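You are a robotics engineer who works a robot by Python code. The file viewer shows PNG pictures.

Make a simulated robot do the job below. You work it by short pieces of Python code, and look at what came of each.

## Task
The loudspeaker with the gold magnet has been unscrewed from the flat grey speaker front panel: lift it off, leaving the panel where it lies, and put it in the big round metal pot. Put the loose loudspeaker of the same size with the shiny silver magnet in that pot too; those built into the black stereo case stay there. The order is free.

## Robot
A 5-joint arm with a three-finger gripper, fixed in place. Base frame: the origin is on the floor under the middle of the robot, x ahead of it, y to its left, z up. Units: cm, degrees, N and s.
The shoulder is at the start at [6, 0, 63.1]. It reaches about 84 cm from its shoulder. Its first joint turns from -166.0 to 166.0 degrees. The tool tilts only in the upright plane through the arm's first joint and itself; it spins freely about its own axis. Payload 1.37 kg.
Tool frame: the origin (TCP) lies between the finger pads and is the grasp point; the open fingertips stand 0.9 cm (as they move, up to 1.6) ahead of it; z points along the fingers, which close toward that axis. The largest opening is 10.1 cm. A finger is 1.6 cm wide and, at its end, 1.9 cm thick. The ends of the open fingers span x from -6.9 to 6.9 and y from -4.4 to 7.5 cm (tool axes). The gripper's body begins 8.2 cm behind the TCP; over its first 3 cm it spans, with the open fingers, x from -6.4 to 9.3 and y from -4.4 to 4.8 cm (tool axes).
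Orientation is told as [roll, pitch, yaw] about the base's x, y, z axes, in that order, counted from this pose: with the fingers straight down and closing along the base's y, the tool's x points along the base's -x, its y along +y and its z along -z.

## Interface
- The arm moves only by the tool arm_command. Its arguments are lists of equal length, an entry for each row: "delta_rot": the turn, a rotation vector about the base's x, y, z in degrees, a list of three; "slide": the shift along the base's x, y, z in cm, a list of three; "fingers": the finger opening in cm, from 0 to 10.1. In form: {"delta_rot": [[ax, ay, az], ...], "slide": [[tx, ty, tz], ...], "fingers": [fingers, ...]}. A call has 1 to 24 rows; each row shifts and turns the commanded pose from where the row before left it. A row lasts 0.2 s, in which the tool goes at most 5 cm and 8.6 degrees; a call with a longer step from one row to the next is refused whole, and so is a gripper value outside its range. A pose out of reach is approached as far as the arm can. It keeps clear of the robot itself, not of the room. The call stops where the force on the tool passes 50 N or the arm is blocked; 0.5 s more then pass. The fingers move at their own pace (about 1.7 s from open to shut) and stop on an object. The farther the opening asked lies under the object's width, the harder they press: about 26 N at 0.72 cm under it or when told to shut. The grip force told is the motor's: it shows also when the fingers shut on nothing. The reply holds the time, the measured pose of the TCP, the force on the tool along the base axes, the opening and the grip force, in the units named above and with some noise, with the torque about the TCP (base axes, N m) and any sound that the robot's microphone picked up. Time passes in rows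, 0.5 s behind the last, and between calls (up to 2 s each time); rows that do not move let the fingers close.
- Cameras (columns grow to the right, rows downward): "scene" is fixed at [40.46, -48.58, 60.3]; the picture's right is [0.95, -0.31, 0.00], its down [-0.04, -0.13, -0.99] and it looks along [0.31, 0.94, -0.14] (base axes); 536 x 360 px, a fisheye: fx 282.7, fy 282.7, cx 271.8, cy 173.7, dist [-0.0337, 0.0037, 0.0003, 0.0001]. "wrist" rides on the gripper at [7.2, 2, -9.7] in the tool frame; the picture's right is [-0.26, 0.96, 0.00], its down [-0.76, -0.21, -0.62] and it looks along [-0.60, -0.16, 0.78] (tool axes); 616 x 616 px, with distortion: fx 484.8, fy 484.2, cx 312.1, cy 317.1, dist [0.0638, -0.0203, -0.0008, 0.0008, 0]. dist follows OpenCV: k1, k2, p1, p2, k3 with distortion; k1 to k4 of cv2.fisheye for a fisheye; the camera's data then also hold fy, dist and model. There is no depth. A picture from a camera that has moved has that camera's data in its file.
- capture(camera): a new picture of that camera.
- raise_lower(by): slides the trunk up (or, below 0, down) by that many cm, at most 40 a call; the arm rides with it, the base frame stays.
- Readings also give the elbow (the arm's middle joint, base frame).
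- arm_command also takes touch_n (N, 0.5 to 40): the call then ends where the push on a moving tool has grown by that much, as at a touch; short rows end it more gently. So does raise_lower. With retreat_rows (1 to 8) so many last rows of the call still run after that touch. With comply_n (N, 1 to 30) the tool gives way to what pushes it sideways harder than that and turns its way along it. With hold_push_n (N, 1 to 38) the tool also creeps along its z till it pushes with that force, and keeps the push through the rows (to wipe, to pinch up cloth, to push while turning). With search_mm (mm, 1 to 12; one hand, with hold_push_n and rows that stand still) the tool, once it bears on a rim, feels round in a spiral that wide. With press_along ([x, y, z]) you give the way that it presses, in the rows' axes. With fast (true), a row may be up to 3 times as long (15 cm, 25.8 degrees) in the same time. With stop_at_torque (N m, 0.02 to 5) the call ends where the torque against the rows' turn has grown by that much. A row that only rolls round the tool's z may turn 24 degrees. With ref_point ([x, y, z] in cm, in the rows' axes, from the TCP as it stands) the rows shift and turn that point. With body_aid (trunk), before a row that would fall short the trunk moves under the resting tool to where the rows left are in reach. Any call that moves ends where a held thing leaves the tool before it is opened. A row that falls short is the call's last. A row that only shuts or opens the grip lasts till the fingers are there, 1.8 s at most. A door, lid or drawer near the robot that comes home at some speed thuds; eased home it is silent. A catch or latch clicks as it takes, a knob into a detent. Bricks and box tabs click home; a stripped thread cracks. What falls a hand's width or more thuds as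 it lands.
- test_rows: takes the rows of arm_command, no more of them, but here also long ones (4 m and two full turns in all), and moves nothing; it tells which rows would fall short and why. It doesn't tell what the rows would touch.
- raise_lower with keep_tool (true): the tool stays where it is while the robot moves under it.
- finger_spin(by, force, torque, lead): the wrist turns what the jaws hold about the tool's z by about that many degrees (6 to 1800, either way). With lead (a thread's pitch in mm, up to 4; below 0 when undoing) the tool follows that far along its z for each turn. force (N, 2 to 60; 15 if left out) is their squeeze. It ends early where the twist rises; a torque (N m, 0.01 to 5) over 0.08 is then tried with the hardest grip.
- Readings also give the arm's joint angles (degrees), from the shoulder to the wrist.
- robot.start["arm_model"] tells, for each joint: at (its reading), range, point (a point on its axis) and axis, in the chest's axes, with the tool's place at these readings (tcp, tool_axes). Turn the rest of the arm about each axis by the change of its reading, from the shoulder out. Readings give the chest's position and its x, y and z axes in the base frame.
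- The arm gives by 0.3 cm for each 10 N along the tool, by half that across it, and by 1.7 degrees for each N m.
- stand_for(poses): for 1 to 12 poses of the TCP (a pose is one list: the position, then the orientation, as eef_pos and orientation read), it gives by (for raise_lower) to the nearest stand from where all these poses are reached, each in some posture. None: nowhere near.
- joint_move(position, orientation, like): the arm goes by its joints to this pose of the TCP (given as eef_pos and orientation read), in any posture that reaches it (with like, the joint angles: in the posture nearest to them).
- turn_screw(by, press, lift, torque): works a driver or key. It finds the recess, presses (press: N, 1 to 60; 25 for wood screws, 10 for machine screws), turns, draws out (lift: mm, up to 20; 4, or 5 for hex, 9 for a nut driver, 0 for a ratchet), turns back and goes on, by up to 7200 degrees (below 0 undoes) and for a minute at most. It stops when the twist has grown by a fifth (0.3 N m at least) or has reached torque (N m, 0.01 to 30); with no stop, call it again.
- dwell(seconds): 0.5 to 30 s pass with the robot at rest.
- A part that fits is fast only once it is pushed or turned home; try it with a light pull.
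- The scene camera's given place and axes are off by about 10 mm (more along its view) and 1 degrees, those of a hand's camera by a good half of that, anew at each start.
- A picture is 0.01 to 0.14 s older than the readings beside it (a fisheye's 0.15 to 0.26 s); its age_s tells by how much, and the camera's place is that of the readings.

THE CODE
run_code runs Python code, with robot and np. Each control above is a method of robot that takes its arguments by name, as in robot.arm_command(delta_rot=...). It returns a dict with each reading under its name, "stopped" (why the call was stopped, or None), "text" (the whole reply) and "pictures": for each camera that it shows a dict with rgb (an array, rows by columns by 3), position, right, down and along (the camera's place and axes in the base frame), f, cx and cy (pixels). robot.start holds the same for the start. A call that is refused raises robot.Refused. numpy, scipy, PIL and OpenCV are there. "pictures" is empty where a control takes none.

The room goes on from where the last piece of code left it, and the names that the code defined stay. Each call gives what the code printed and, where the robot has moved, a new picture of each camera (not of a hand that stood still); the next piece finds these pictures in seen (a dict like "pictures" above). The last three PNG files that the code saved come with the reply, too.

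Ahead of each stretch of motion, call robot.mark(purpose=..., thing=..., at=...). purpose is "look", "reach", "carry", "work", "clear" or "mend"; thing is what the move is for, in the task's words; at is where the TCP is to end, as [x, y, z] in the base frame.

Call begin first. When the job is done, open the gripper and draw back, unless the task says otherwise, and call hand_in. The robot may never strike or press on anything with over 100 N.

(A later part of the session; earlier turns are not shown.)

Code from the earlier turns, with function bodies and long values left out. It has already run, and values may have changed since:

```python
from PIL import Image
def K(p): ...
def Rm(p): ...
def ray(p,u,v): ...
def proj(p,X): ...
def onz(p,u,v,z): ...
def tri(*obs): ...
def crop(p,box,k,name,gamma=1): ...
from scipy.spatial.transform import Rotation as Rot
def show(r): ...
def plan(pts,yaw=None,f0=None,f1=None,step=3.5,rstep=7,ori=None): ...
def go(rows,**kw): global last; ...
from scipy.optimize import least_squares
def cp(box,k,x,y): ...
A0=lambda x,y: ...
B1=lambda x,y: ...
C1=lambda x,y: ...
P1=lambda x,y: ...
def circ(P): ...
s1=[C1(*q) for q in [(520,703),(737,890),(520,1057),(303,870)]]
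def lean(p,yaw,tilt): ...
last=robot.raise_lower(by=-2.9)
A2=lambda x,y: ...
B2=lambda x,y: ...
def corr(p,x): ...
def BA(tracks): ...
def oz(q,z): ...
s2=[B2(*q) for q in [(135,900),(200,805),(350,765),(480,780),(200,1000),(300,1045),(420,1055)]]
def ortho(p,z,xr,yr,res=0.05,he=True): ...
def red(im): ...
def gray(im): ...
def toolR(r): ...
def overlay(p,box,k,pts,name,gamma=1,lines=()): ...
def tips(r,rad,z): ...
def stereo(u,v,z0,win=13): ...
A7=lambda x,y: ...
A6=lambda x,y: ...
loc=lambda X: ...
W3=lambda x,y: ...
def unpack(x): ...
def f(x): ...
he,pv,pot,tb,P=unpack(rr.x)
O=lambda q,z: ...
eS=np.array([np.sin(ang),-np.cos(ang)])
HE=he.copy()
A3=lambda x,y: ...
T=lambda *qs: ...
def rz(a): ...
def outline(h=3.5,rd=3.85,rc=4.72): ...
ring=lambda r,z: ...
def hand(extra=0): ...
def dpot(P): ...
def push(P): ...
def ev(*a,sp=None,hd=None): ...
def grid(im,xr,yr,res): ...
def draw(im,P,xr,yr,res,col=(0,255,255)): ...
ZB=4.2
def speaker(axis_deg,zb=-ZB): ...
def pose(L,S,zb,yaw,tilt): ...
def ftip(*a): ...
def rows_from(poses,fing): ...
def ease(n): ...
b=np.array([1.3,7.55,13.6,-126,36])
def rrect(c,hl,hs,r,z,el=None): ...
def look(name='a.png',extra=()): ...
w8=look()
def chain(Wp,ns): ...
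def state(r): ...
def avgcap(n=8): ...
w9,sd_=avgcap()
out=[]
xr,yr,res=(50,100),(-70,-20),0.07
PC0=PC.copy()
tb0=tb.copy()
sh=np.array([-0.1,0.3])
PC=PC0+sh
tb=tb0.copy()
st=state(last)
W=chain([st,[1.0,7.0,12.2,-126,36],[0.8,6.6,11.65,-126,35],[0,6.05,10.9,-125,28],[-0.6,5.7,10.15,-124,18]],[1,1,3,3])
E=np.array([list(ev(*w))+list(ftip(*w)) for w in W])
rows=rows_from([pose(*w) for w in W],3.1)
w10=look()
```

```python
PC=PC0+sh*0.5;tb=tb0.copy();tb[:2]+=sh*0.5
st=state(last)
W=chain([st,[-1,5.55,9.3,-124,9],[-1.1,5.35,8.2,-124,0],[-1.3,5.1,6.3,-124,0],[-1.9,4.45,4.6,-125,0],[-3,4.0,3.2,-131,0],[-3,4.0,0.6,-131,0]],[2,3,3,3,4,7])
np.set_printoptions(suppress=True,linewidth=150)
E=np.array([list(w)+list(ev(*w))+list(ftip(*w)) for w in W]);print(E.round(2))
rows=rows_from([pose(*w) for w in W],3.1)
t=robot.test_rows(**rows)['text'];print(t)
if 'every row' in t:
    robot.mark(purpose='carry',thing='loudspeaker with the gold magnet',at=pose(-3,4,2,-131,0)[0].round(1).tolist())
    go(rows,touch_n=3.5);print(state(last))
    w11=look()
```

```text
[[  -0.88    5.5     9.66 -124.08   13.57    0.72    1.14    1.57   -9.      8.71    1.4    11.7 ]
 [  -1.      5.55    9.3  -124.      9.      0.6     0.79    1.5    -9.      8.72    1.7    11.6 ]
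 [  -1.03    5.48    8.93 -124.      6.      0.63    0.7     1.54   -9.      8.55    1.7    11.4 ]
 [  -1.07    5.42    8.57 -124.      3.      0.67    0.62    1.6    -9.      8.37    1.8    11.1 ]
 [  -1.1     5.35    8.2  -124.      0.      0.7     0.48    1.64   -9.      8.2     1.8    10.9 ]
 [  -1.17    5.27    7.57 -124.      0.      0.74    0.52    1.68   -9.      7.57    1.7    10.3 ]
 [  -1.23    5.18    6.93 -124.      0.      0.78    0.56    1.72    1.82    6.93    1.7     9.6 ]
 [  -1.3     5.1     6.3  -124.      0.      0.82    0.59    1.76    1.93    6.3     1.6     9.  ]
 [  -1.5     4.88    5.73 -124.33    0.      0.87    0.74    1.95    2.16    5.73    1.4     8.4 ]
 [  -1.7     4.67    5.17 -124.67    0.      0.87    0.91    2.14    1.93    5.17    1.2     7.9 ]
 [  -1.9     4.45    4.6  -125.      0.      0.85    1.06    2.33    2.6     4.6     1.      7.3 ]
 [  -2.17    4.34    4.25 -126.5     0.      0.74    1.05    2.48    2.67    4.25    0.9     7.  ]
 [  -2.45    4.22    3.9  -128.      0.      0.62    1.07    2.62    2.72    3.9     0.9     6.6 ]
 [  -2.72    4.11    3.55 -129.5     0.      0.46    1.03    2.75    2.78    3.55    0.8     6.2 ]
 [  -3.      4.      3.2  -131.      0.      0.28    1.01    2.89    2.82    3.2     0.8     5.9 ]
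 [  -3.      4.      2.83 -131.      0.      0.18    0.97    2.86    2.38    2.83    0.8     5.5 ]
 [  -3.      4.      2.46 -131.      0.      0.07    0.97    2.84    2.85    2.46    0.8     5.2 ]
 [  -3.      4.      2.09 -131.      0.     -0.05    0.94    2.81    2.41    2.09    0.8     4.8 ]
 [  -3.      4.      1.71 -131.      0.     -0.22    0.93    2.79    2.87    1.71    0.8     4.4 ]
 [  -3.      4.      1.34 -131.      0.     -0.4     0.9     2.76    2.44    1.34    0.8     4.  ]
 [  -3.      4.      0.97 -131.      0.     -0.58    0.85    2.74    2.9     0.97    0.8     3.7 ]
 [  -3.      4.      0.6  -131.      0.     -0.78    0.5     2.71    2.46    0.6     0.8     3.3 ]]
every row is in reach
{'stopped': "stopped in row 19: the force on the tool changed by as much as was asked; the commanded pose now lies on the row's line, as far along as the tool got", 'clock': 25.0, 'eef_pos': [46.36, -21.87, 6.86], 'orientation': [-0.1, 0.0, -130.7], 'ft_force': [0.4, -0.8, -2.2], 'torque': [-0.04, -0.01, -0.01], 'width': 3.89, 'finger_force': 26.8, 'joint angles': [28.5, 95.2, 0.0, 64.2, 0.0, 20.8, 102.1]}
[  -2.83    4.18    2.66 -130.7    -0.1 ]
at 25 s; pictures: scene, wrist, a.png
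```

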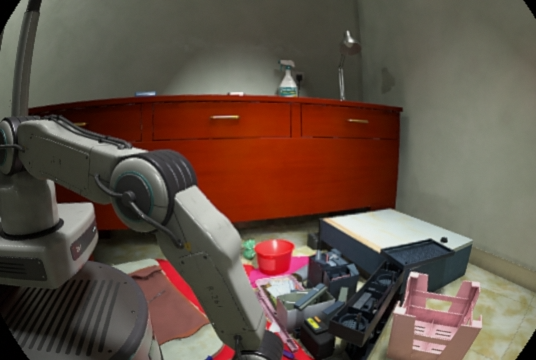

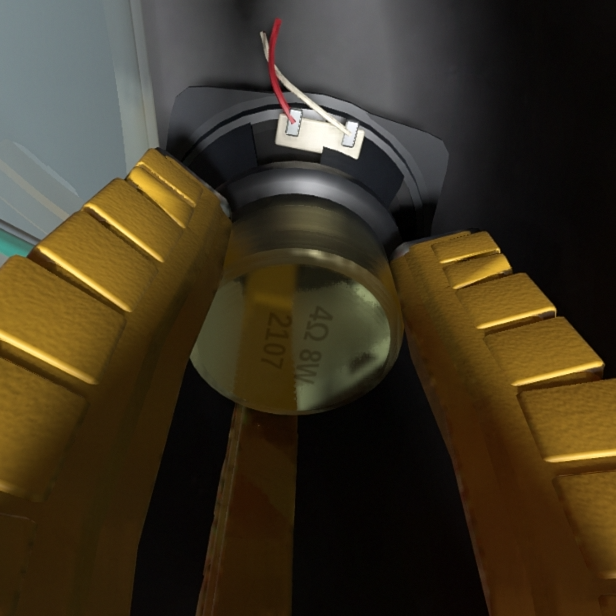

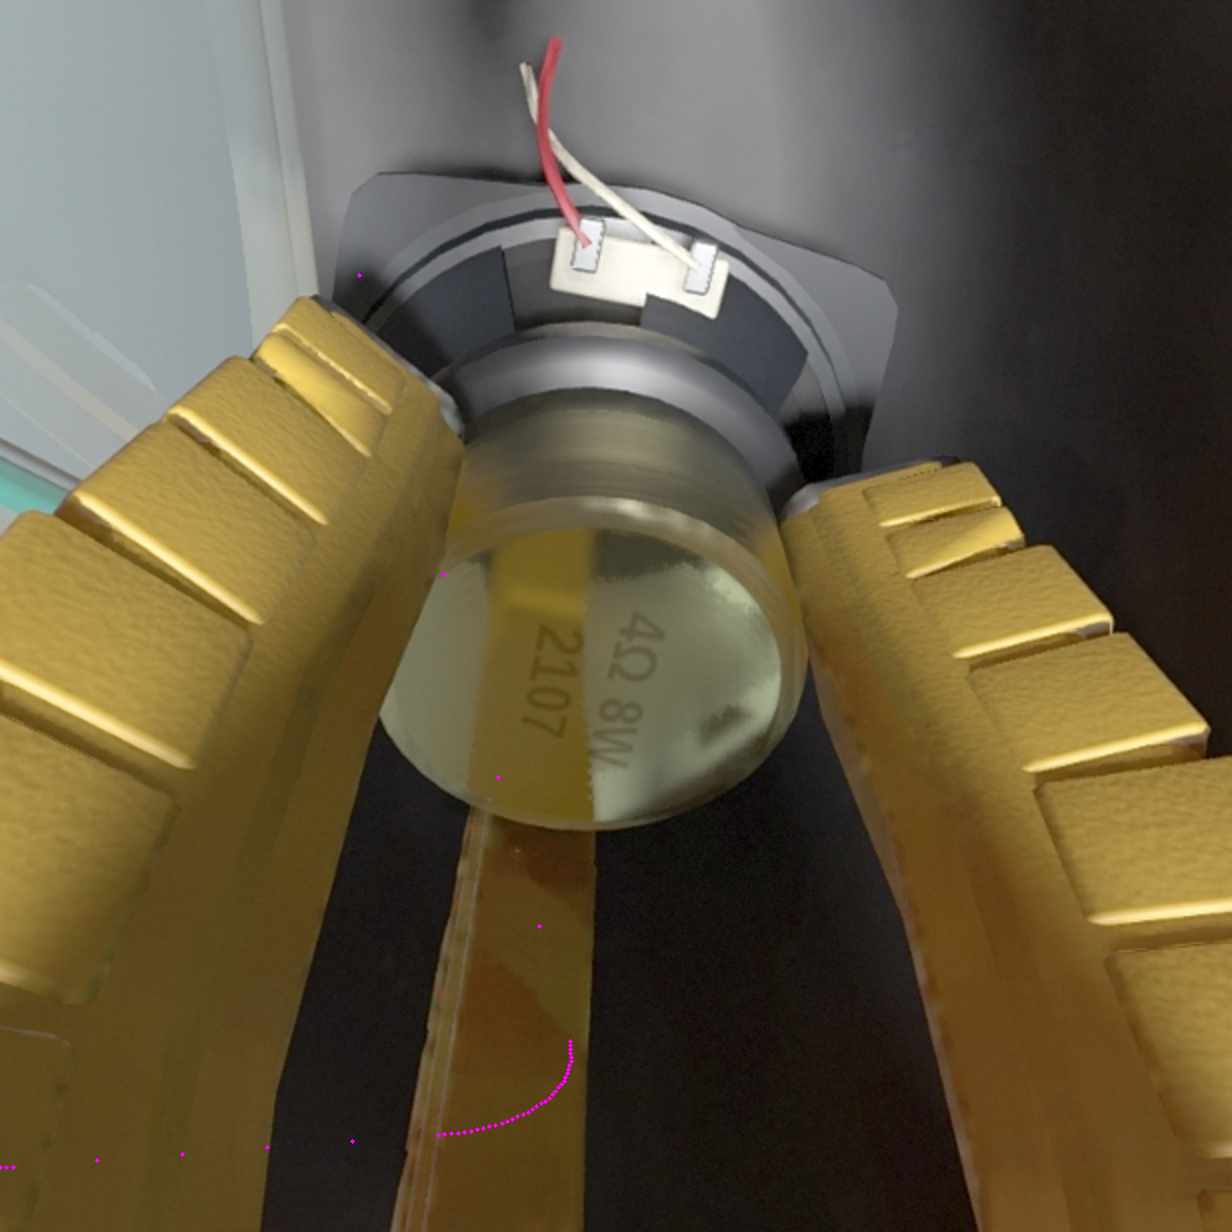

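```python
A11=lambda x,y:(w11,)+cp((0,0),2,x,y)
print('tub rim',[loc(oz(A11(*q),9.94)) for q in [(285,0),(303,150),(320,290)]])
A10=lambda x,y:(w10,)+cp((0,0),2,x,y)
print('tub rim before',[loc(oz(A10(*q),9.94)) for q in [(250,70),(275,180),(298,295),(375,750)]])
for yaw in (-125,-131,-137):
  for L,S in [(-2.8,4.15),(-2.5,3.9),(-2.2,3.8),(-2.0,3.7),(-1.6,3.7)]:
    zb=min(z for z in np.arange(0.3,4,0.1) if ev(L,S,z,yaw,0)[0]>=-0.001)
    print(yaw,L,S,round(zb,1),ev(L,S,zb,yaw,0))
```

```text
tub rim [array([3.47, 3.49]), array([2.87, 3.37]), array([2.19, 3.23])]
tub rim before [array([4.22, 1.6 ]), array([3.13, 1.64]), array([1.85, 1.65]), array([-5.28,  1.54])]
-125 -2.8 4.15 2.5 [0.02 1.05 2.49 2.99 2.5 ]
-125 -2.5 3.9 1.6 [0.01 1.33 2.68 3.27 1.6 ]
-125 -2.2 3.8 1.1 [0.01 0.93 2.75 3.4  1.1 ]
-125 -2.0 3.7 0.8 [0.01 0.66 2.82 3.07 0.8 ]
-125 -1.6 3.7 0.5 [0.03 0.26 2.8  3.53 0.5 ]
-131 -2.8 4.15 2.1 [0.   0.86 2.66 2.26 2.1 ]
-131 -2.5 3.9 1.4 [0.01 0.99 2.87 2.54 1.4 ]
-131 -2.2 3.8 1.0 [0.05 0.56 2.94 3.1  1.  ]
-131 -2.0 3.7 0.7 [0.05 0.25 3.02 2.77 0.7 ]
-131 -1.6 3.7 0.3 [ 0.   -0.16  2.99  3.23  0.3 ]
-137 -2.8 4.15 1.9 [0.04 0.72 2.82 2.4  1.9 ]
-137 -2.5 3.9 1.2 [0.04 0.7  3.02 2.67 1.2 ]
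-137 -2.2 3.8 0.7 [-0.    0.2   3.09  2.34  0.7 ]
-137 -2.0 3.7 0.5 [ 0.03 -0.    3.18  2.89  0.5 ]
-137 -1.6 3.7 0.3 [ 0.   -0.2   3.16  2.89  0.3 ]
at 25 s; pictures: none, as the robot has not moved
```

```python
st=state(last)
W=chain([st,[-2.3,3.85,2.0,-130,0],[-2.15,3.8,0.5,-130,0]],[2,5])
rows=rows_from([pose(*w) for w in W],3.1)
robot.mark(purpose='carry',thing='loudspeaker with the gold magnet',at=pose(-2.2,3.8,1,-130,0)[0].round(1).tolist())
go(rows,touch_n=3.5);print(state(last))
w12=look()
```

```text
{'stopped': "stopped in row 4: the force on the tool changed by as much as was asked; the commanded pose now lies on the row's line, as far along as the tool got", 'clock': 26.5, 'eef_pos': [46.55, -21.39, 6.11], 'orientation': [0.1, -0.1, -129.8], 'ft_force': [1.5, -1.9, -1.1], 'torque': [-0.04, -0.07, -0.03], 'width': 3.89, 'finger_force': 27.4, 'joint angles': [27.8, 96.2, 0.0, 63.2, 0.0, 20.5, 102.0]}
[  -2.38    3.95    1.91 -129.8     0.08]
at 26 s; pictures: scene, wrist, a.png
```

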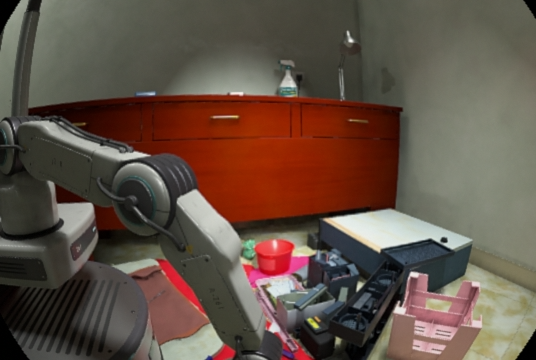

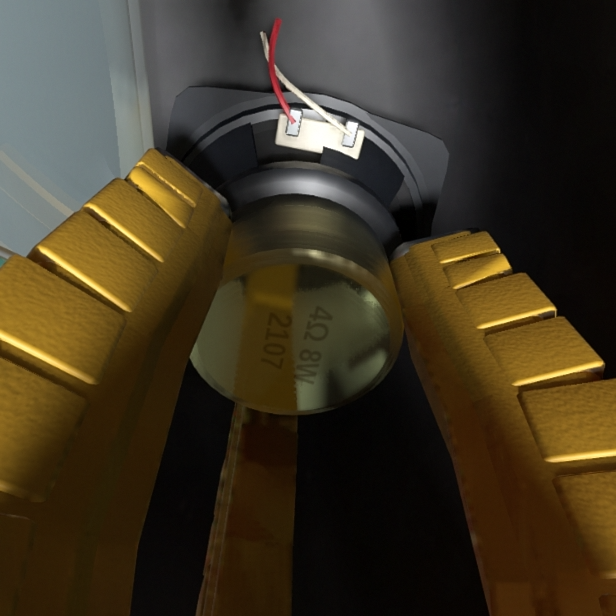

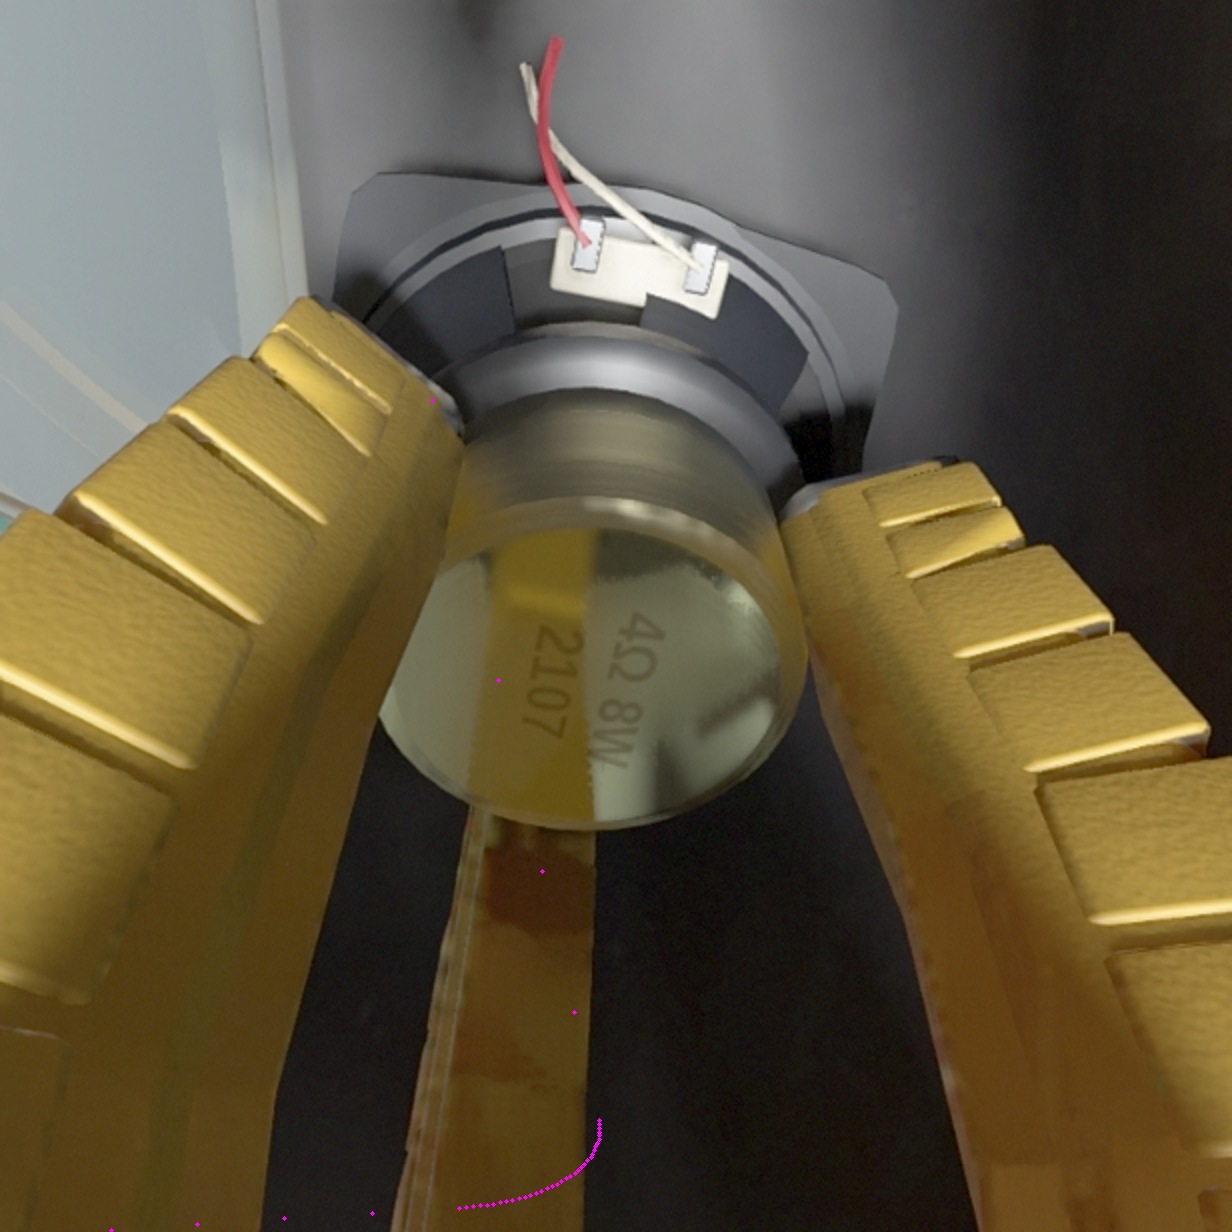

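```python
st=state(last)
W=chain([st,[-1.8,4.0,1.4,-128,0],[-1.6,4.0,0.3,-127,0]],[2,4])
print([ev(*w) for w in W])
rows=rows_from([pose(*w) for w in W],3.1)
robot.mark(purpose='carry',thing='loudspeaker with the gold magnet',at=pose(-1.7,4,0.8,-127,0)[0].round(1).tolist())
go(rows,touch_n=3.5);print(state(last))
w13=look()
```

```text
[array([0.31, 1.18, 2.74, 3.01, 1.65]), array([0.33, 0.9 , 2.67, 2.59, 1.4 ]), array([0.2 , 0.63, 2.64, 3.07, 1.13]), array([0.07, 0.35, 2.62, 3.08, 0.85]), array([-0.07,  0.07,  2.59,  3.12,  0.58]), array([-0.24, -0.05,  2.56,  3.13,  0.3 ])]
{'stopped': "stopped in row 2: the force on the tool changed by as much as was asked; the commanded pose now lies on the row's line, as far along as the tool got", 'clock': 27.5, 'eef_pos': [46.41, -21.21, 6.15], 'orientation': [0.1, -0.1, -129.5], 'ft_force': [0.6, 1.0, 0.7], 'torque': [-0.04, 0.02, -0.09], 'width': 3.89, 'finger_force': 27.1, 'joint angles': [27.7, 96.2, 0.0, 63.3, 0.0, 20.3, 101.8]}
[  -2.37    3.72    1.95 -129.5     0.08]
at 28 s; pictures: scene, wrist, a.png
```

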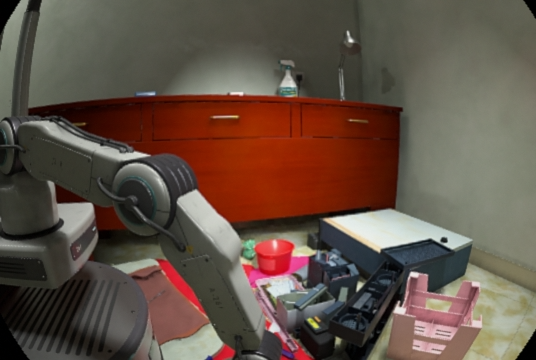

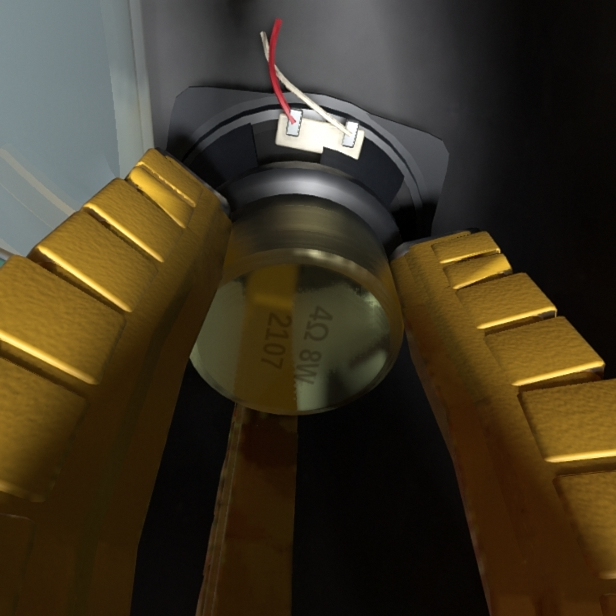

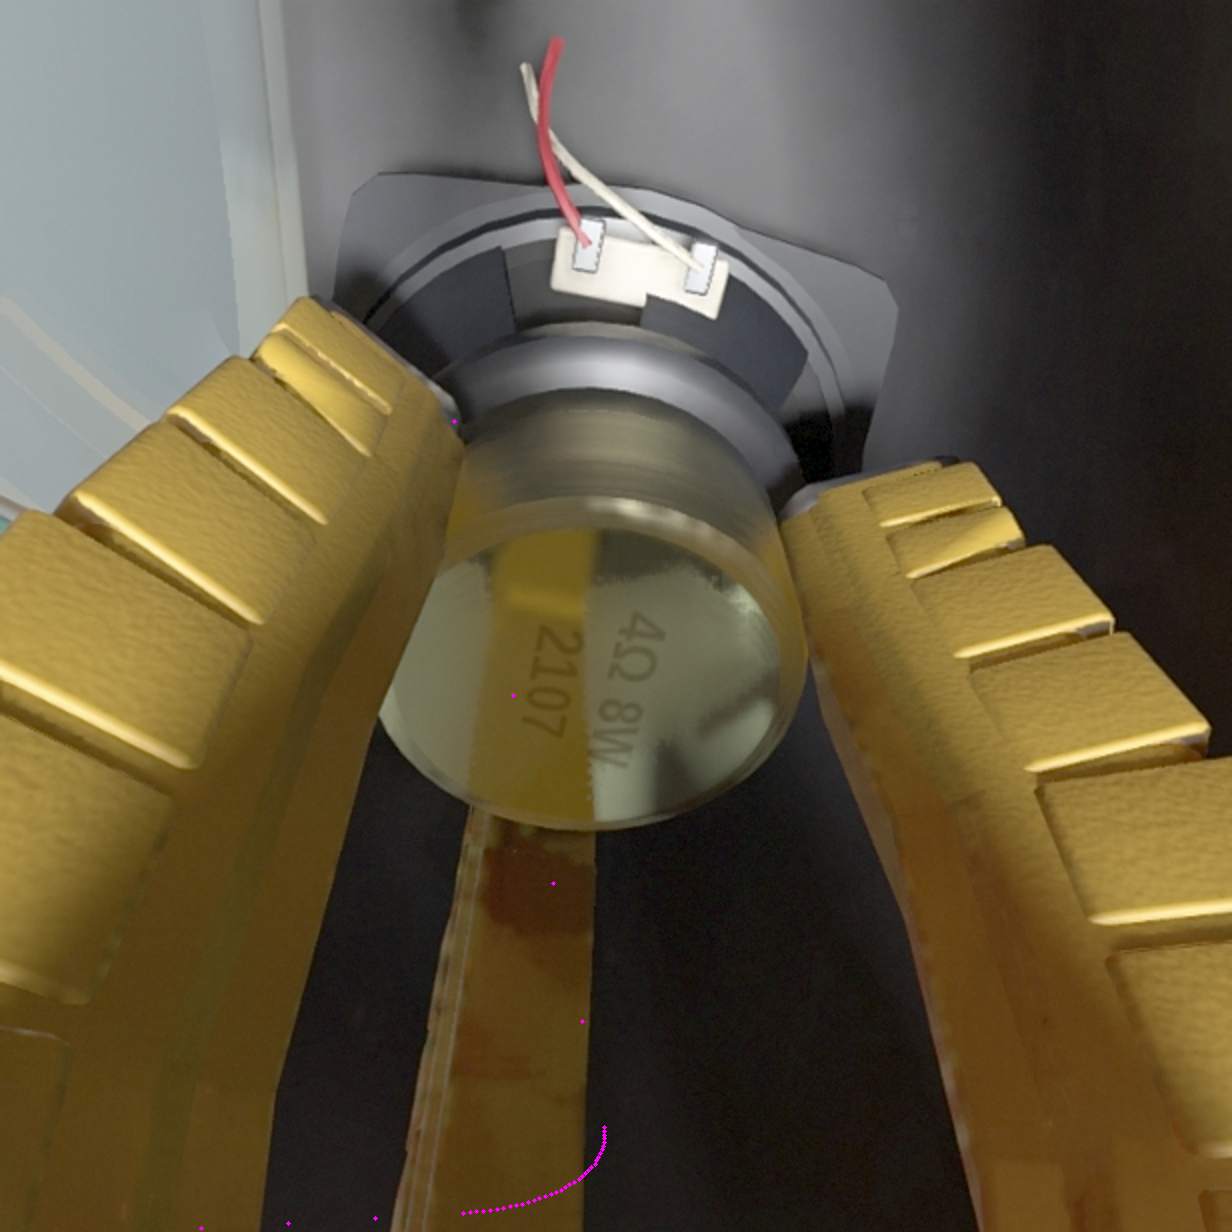

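```python
p=np.array(last['eef_pos'])
robot.mark(purpose='clear',thing='loudspeaker with the gold magnet',at=[47,-17,23])
go(dict(delta_rot=[[0,0,0]],slide=[[0,0,0]],fingers=[5.5]))
w14=robot.capture(camera='wrist')['pictures']['wrist'];crop(w14,(0,0,616,616),1,'b.png',0.6)
if np.linalg.norm(last['ft_force'])<6:
    d=np.r_[eS*0.4,0]
    go(plan([p+d*0.5+[0,0,3],p+d+[0,0,12],[47,-17,23]],f0=5.5,step=2.0))
    w15=look()
```

```text
{'stopped': None, 'clock': 28.2, 'eef_pos': [46.52, -21.3, 5.93], 'orientation': [0.0, 0.0, -129.1], 'ft_force': [0.8, -2.2, 1.0], 'torque': [0.05, 0.0, -0.01], 'width': 5.4, 'finger_force': 2.5, 'joint angles': [27.7, 96.5, 0.0, 62.8, 0.0, 20.6, 101.3]}
{'stopped': None, 'clock': 31.2, 'eef_pos': [47.08, -17.0, 23.0], 'orientation': [0.0, 0.0, -129.0], 'ft_force': [0.8, -0.5, 0.6], 'torque': [-0.02, 0.0, 0.0], 'width': 5.4, 'finger_force': 3.1, 'joint angles': [22.5, 66.8, 0.0, 94.0, 0.0, 19.0, 106.5]}
at 31 s; pictures: scene, wrist, b.png, a.png
```

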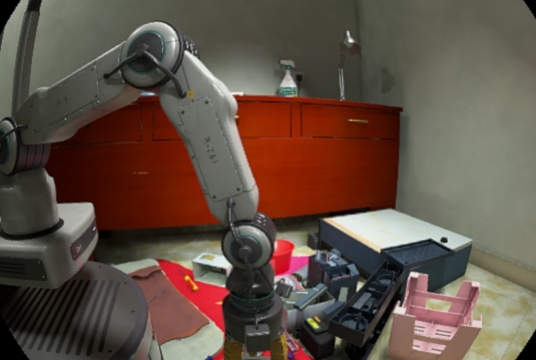

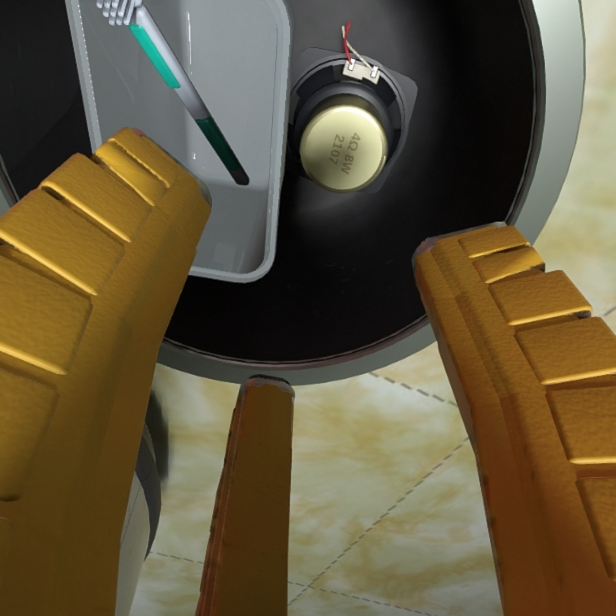

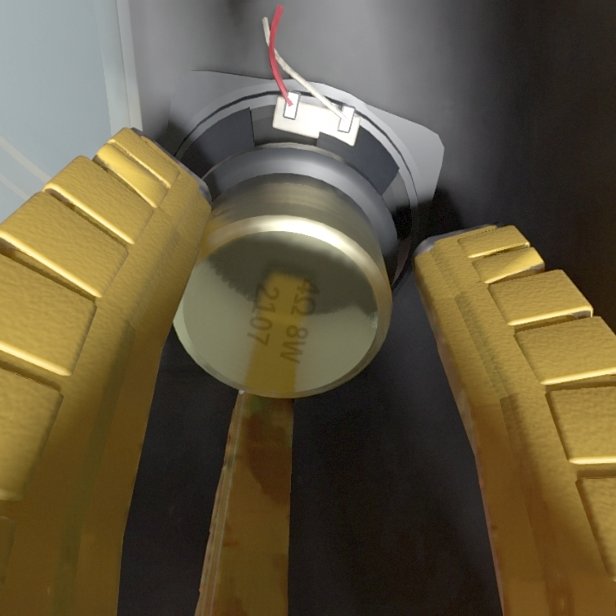

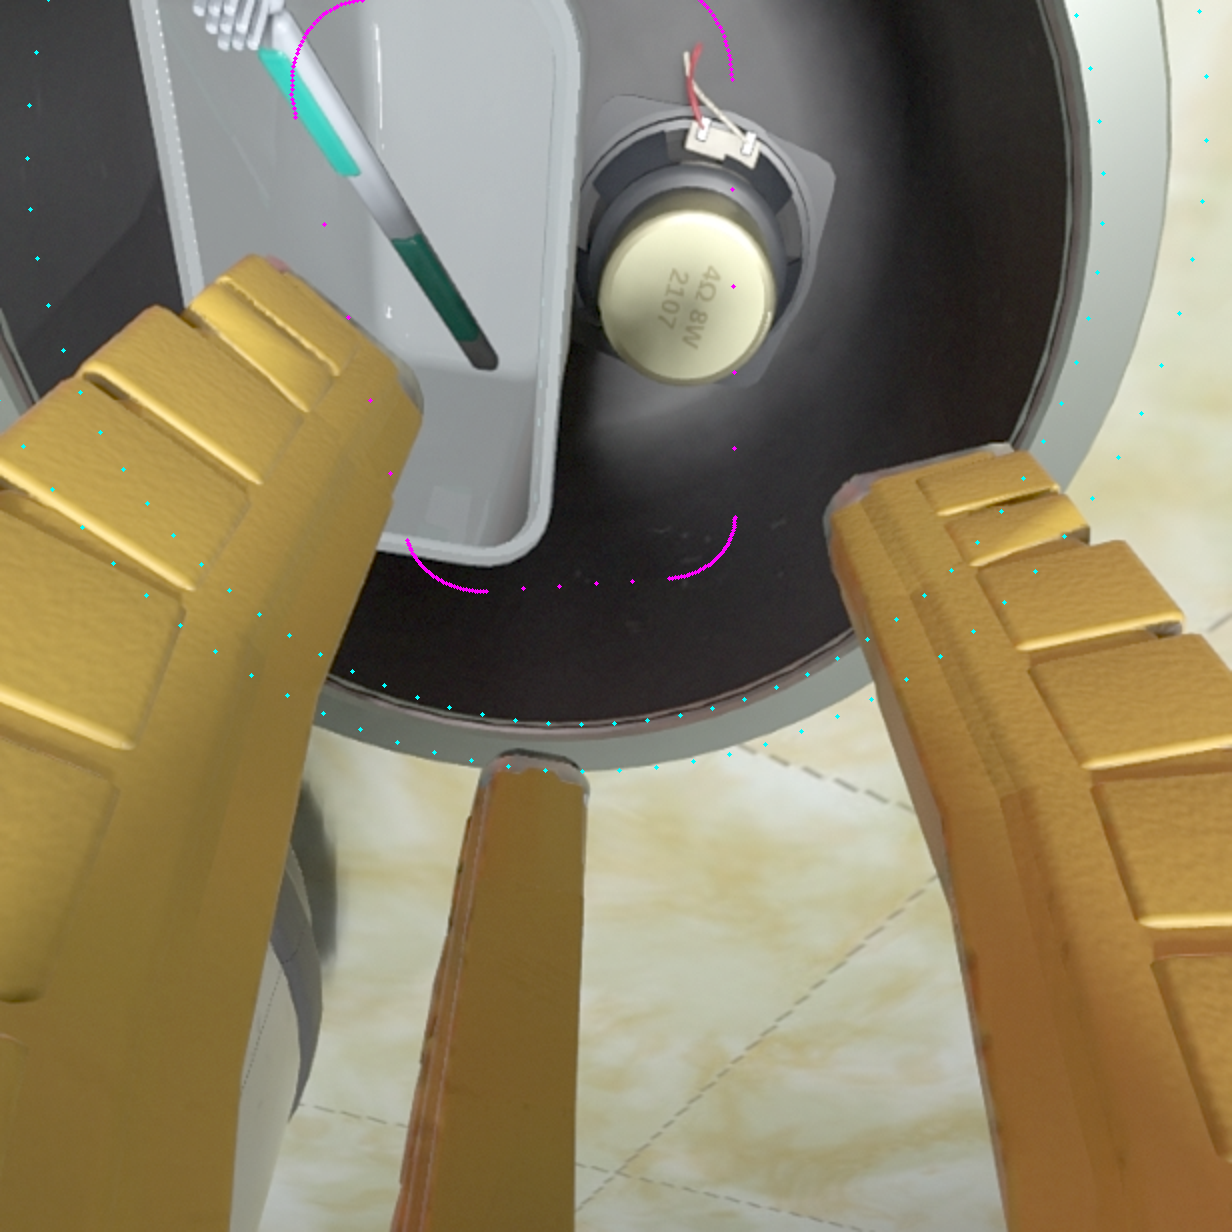

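```python
A15=lambda x,y:(w15,)+cp((0,0),2,x,y)
ro15=[A15(*q) for q in [(1157,0),(1170,130),(1160,280),(1125,410),(1075,505),(860,685),(740,745),(620,768),(450,763),(320,725)]]
c15,e=circ([oz(q,12.87) for q in ro15]);print('pot',c15,e)
P=np.array([oz(q,12.87)[:2] for q in ro15]);PCn=least_squares(lambda c:np.linalg.norm(P-c,axis=1)-11.76,PC).x;print(PCn,PCn-PC0)
se=np.array([oz(A15(*q),9.94)[:2] for q in [(582,60),(572,220),(560,380),(550,505)]])
nw=np.array([oz(A15(*q),9.94)[:2] for q in [(128,0),(155,150),(183,298)]])
sw=np.array([oz(A15(*q),9.94)[:2] for q in [(385,552),(470,565)]])
d=se[0]-se[-1];an=np.degrees(np.arctan2(d[1],d[0]));d2=nw[0]-nw[-1];print('angle',an,np.degrees(np.arctan2(d2[1],d2[0])))
l=d/np.linalg.norm(d);s_=np.array([l[1],-l[0]])
print('width',(se@s_).mean()-(nw@s_).mean())
tc=s_*((se@s_).mean()+(nw@s_).mean())/2+l*((sw@l).mean()+6.74);print('tub',tc,'moved',tc-tb0[:2],np.linalg.norm(tc-tb0[:2]))
gm=[A15(*q) for q in [(690,207),(777,295),(690,385),(598,295),(625,235),(752,232),(750,358),(628,360)]]
for z in (5,5.5,6,6.5,7): print(z,circ([oz(q,z) for q in gm]))
xr,yr,res=(31,60),(-31,-2),0.03
im=grid(ortho(w15,9.94,xr,yr,res),xr,yr,res);draw(im,rrect(tc,6.74,4.32,1.8,0,l),xr,yr,res);draw(im,ring(10.15,0)+np.r_[PCn,0],xr,yr,res);draw(im,rrect(tb0[:2],6.74,4.32,1.8,0),xr,yr,res,(255,0,255))
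Image.fromarray(im).save('a.png')
print('brush foot',oz(A15(485,362),0.8),'head',oz(A15(240,10),11),'head before',oz(P1(820,570),11))
```

```text
pot [ 45.49 -16.34  11.83] 0.26
[ 45.48010429 -16.42343403] [-0.37847931  0.57673022]
angle 29.29889730732121 29.48033229592728
width 8.401171317235555
tub [ 43.31908494 -13.06560548] moved [-1.44133021  3.75363243] 4.020844335359734
5 (array([ 46.24, -19.98,   2.41]), np.float64(0.08))
5.5 (array([ 46.36, -19.85,   2.37]), np.float64(0.08))
6 (array([ 46.48, -19.72,   2.32]), np.float64(0.07))
6.5 (array([ 46.6 , -19.59,   2.28]), np.float64(0.07))
7 (array([ 46.72, -19.46,   2.23]), np.float64(0.07))
brush foot [ 39.74853648 -16.84928817   0.8       ] head [47.01784098 -8.85190713 11.        ] head before [ 48.19067563 -11.74743766  11.        ]
at 31 s; pictures: a.png
```

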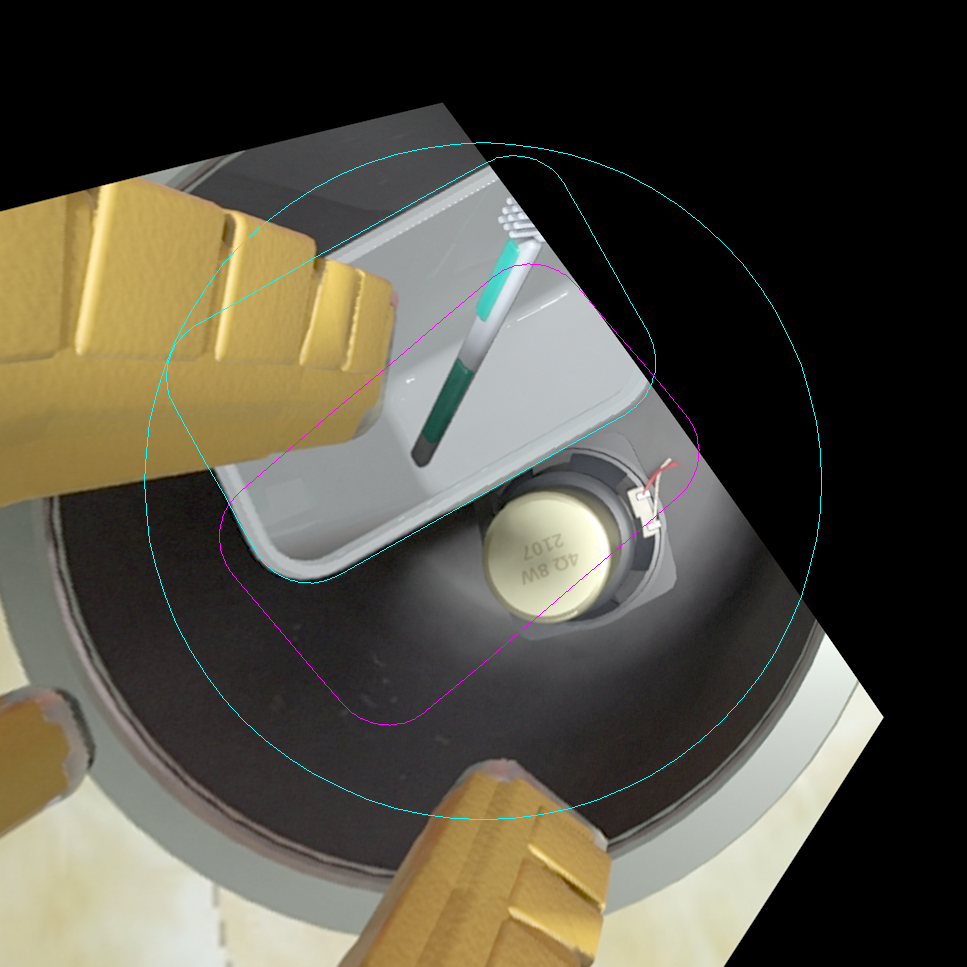

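```python
robot.mark(purpose='reach',thing='loudspeaker with the silver magnet',at=[50.9,1.3,19])
go(plan([[49.5,-5,23],[50.9,1.3,19]],yaw=-90,f0=5.5,f1=7.2))
w16=look()
```

```text
{'stopped': None, 'clock': 33.3, 'eef_pos': [50.95, 1.39, 19.07], 'orientation': [-0.4, -0.1, -90.3], 'ft_force': [-0.1, -0.2, -0.1], 'torque': [0.0, -0.03, 0.0], 'width': 7.11, 'finger_force': 1.8, 'joint angles': [-1.7, 73.5, 0.0, 88.1, 0.0, 18.7, 92.0]}
at 33 s; pictures: scene, wrist, a.png
```

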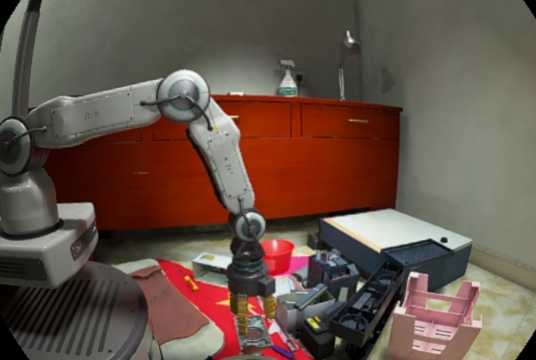

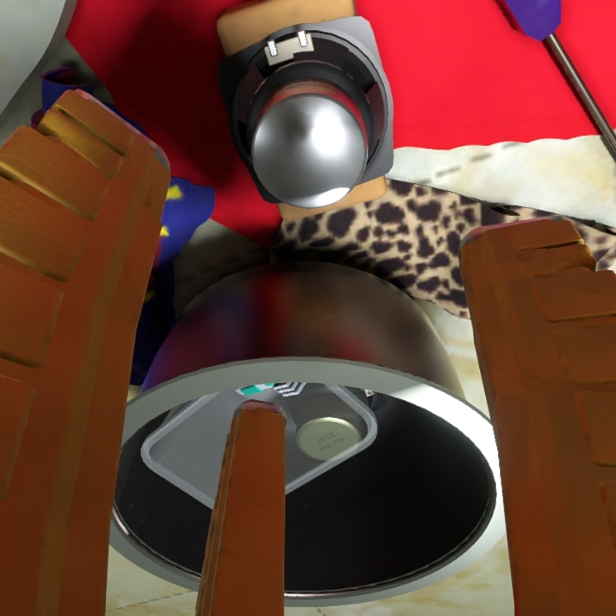

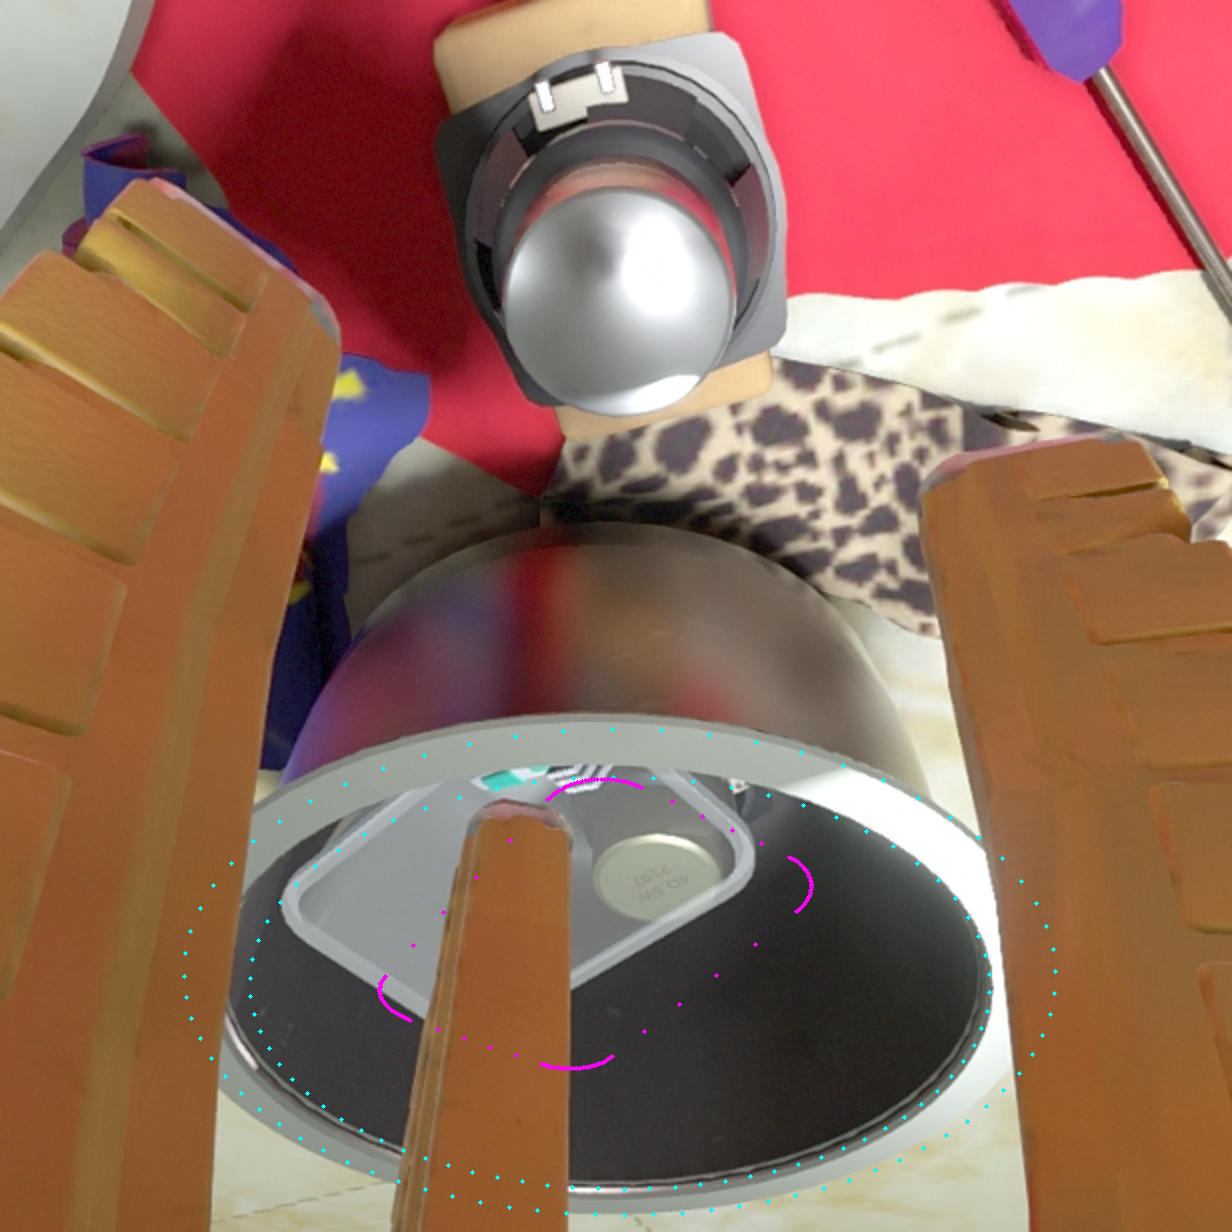

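```python
A16=lambda x,y:(w16,)+cp((0,0),2,x,y)
sm=[A16(*q) for q in [(620,186),(735,300),(620,416),(504,305),(538,222),(703,220),(700,382),(540,385)]]
for z in (7.8,8.2,8.6): print('silver',z,circ([oz(q,z) for q in sm]),circ([O(q,z) for q in s1])[0],circ([O(q,z) for q in s2])[0])
T2=lambda *qs:tri(*[(corr(q[0],HE),q[1],q[2]) for q in qs])
print('gold',T2(A15(688,296),A16(658,877)))
ro16=[A16(*q) for q in [(255,805),(400,735),(600,712),(800,742),(975,835),(1005,1080),(850,1170),(620,1212),(390,1180),(225,1080)]]
for z in (12.5,12.87,13.2):print('pot',z,circ([oz(q,z) for q in ro16]),circ([oz(q,z) for q in ro15]))
tE={'SE':[A15(582,60),A15(572,220),A15(560,380),A15(550,505),A16(572,990),A16(730,895)],'NW':[A15(128,0),A15(155,150),A15(183,298),A16(300,870),A16(400,795)],'SW':[A15(385,552),A15(470,565),A16(310,942),A16(425,1015)],'NE':[A16(685,772),A16(735,822)]}
def ft(x):
    a=np.radians(x[3]);l=np.array([np.cos(a),np.sin(a)]);s_=np.array([l[1],-l[0]]);r=[]
    for k,e,h in (('NW',-s_,x[5]),('SE',s_,x[5]),('SW',-l,x[4]),('NE',l,x[4])):
        for q in tE[k]:
            X=oz(q,x[2])[:2]
            for _ in range(2): X=oz(q,x[2]+x[6]*((X-x[:2])@s_))[:2]
            r.append((X-x[:2])@e-h)
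    return r
r_=least_squares(ft,[43.3,-13,10,29,6.7,4.3,0]);tbn=r_.x;print('tub',tbn.round(2),np.abs(r_.fun).max().round(2),'moved',np.linalg.norm(tbn[:2]-tb0[:2]))
for z in (3,4,5,6,7): print(z,[(oz(b_,z)-O(a_,z))[:2].round(1) for a_,b_ in ((A7(452,125),A15(350,175)),(A7(508,228),A15(408,237)))],oz(A15(350,175),z).round(1),oz(A15(408,237),z).round(1))
```

```text
silver 7.8 (array([50.89,  1.23,  2.34]), np.float64(0.03)) [50.83  0.87  2.34] [50.88  0.72  2.38]
silver 8.2 (array([50.93,  1.37,  2.29]), np.float64(0.03)) [50.82  1.17  2.31] [50.94  1.27  2.32]
silver 8.6 (array([50.97,  1.5 ,  2.25]), np.float64(0.03)) [50.8   1.46  2.28] [51.01  1.83  2.26]
gold (array([ 46.4 , -19.8 ,   5.38]), [0.03, 0.03])
pot 12.5 (array([ 45.39, -16.96,  12.13]), np.float64(0.23)) (array([ 45.35, -16.4 ,  12.06]), np.float64(0.27))
pot 12.87 (array([ 45.57, -16.35,  11.83]), np.float64(0.22)) (array([ 45.49, -16.34,  11.83]), np.float64(0.26))
pot 13.2 (array([ 45.74, -15.81,  11.57]), np.float64(0.22)) (array([ 45.62, -16.28,  11.62]), np.float64(0.26))
tub [ 43.59 -12.9   10.28  29.39   6.63   4.24   0.13] 0.13 moved 4.09042480277733
3 [array([-1.1,  3.7]), array([-1.1,  3.5])] [ 43. -11.   3.] [ 42.5 -13.    3. ]
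4 [array([-1.1,  3.7]), array([-1.1,  3.5])] [ 43.4 -11.1   4. ] [ 42.9 -13.    4. ]
5 [array([-1.1,  3.7]), array([-1.1,  3.5])] [ 43.7 -11.1   5. ] [ 43.2 -13.    5. ]
6 [array([-1. ,  3.6]), array([-1.1,  3.5])] [ 44.  -11.2   6. ] [ 43.6 -13.    6. ]
7 [array([-1. ,  3.6]), array([-1.1,  3.5])] [ 44.4 -11.3   7. ] [ 44. -13.   7.]
at 33 s; pictures: none, as the robot has not moved
```

```python
Sg=np.array([50.92,1.33,7.3])
robot.mark(purpose='reach',thing='loudspeaker with the silver magnet',at=Sg.tolist())
go(plan([Sg],yaw=-90,f0=7.1,f1=6.7,step=2.4))
if not last['stopped'] and np.linalg.norm(np.array(last['eef_pos'])-Sg)<0.45:
    go(dict(delta_rot=[[0,0,0]],slide=[[0,0,0]],fingers=[3.1]))
```

```text
{'stopped': None, 'clock': 35.4, 'eef_pos': [50.74, 1.37, 7.33], 'orientation': [0.3, 0.0, -89.9], 'ft_force': [0.5, -0.2, 1.0], 'torque': [0.02, -0.01, 0.0], 'width': 6.6, 'finger_force': 2.6, 'joint angles': [-1.7, 93.2, 0.0, 69.3, 0.0, 17.2, 91.6]}
{'stopped': None, 'clock': 36.6, 'eef_pos': [50.92, 1.36, 7.37], 'orientation': [0.3, 0.0, -89.9], 'ft_force': [0.1, -0.4, 2.8], 'torque': [-0.04, 0.0, 0.01], 'width': 4.19, 'finger_force': 26.9, 'joint angles': [-1.8, 93.0, 0.0, 69.3, 0.0, 17.3, 91.7]}
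at 37 s; pictures: scene, wrist
```

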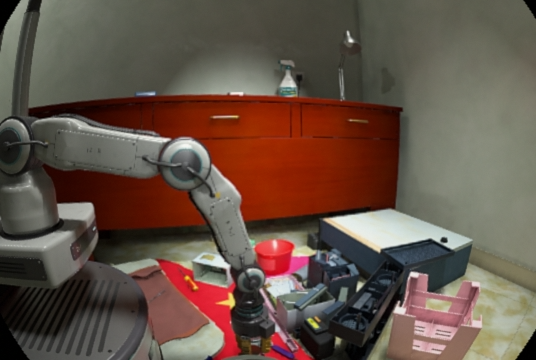

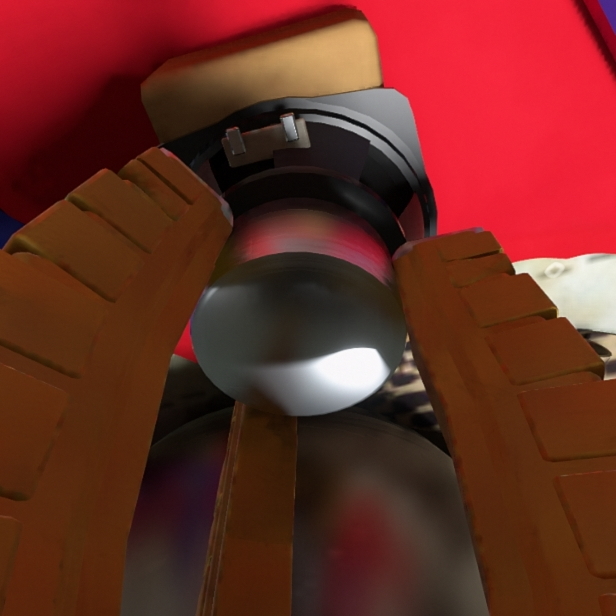

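```python
PC=np.array([45.53,-16.38]);ang=np.radians(29.4);eL=np.array([np.cos(ang),np.sin(ang)]);eS=np.array([np.sin(ang),-np.cos(ang)])
tb=np.array([43.5,-12.95,10.2,29.4,6.7,4.3]);ZB=4.25;SP=speaker(90,-ZB)
print('gold',loc(np.array([46.4,-19.8])),'tub',loc(tb))
p,R=pose(-0.6,4.9,15.0,-150.6,0)
robot.mark(purpose='carry',thing='loudspeaker with the silver magnet',at=p.round(1).tolist())
rows=plan([[50.95,1.6,21.5],p],yaw=-150.6,f0=3.1,step=3.0)
# no turning until the frame is off the block
dr=np.array(rows['delta_rot']);tot=dr.sum(0);wt=np.linalg.norm(dr,axis=1);wt[:2]=0;wt[2]*=0.5
rows['delta_rot']=(wt[:,None]/wt.sum()*tot).tolist()
t=robot.test_rows(**rows)['text'];print(t)
if 'every row' in t:
    go(rows);print(state(last));w17=look()
```

```text
gold [-0.92  3.41] tub [-0.08 -3.98]
every row is in reach
{'stopped': 'stopped in row 8: the held thing left the tool; the commanded pose is now the measured one', 'clock': 38.5, 'eef_pos': [49.43, -6.72, 20.73], 'orientation': [0.2, -0.1, -119.8], 'ft_force': [0.6, 0.2, -0.4], 'torque': [0.04, 0.0, 0.0], 'width': 3.0, 'finger_force': 3.3, 'joint angles': [8.9, 70.1, 0.0, 93.1, 0.0, 16.6, 110.8]}
[   8.14   -6.48   16.48 -119.8     0.15]
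at 39 s; pictures: scene, wrist, a.png
```

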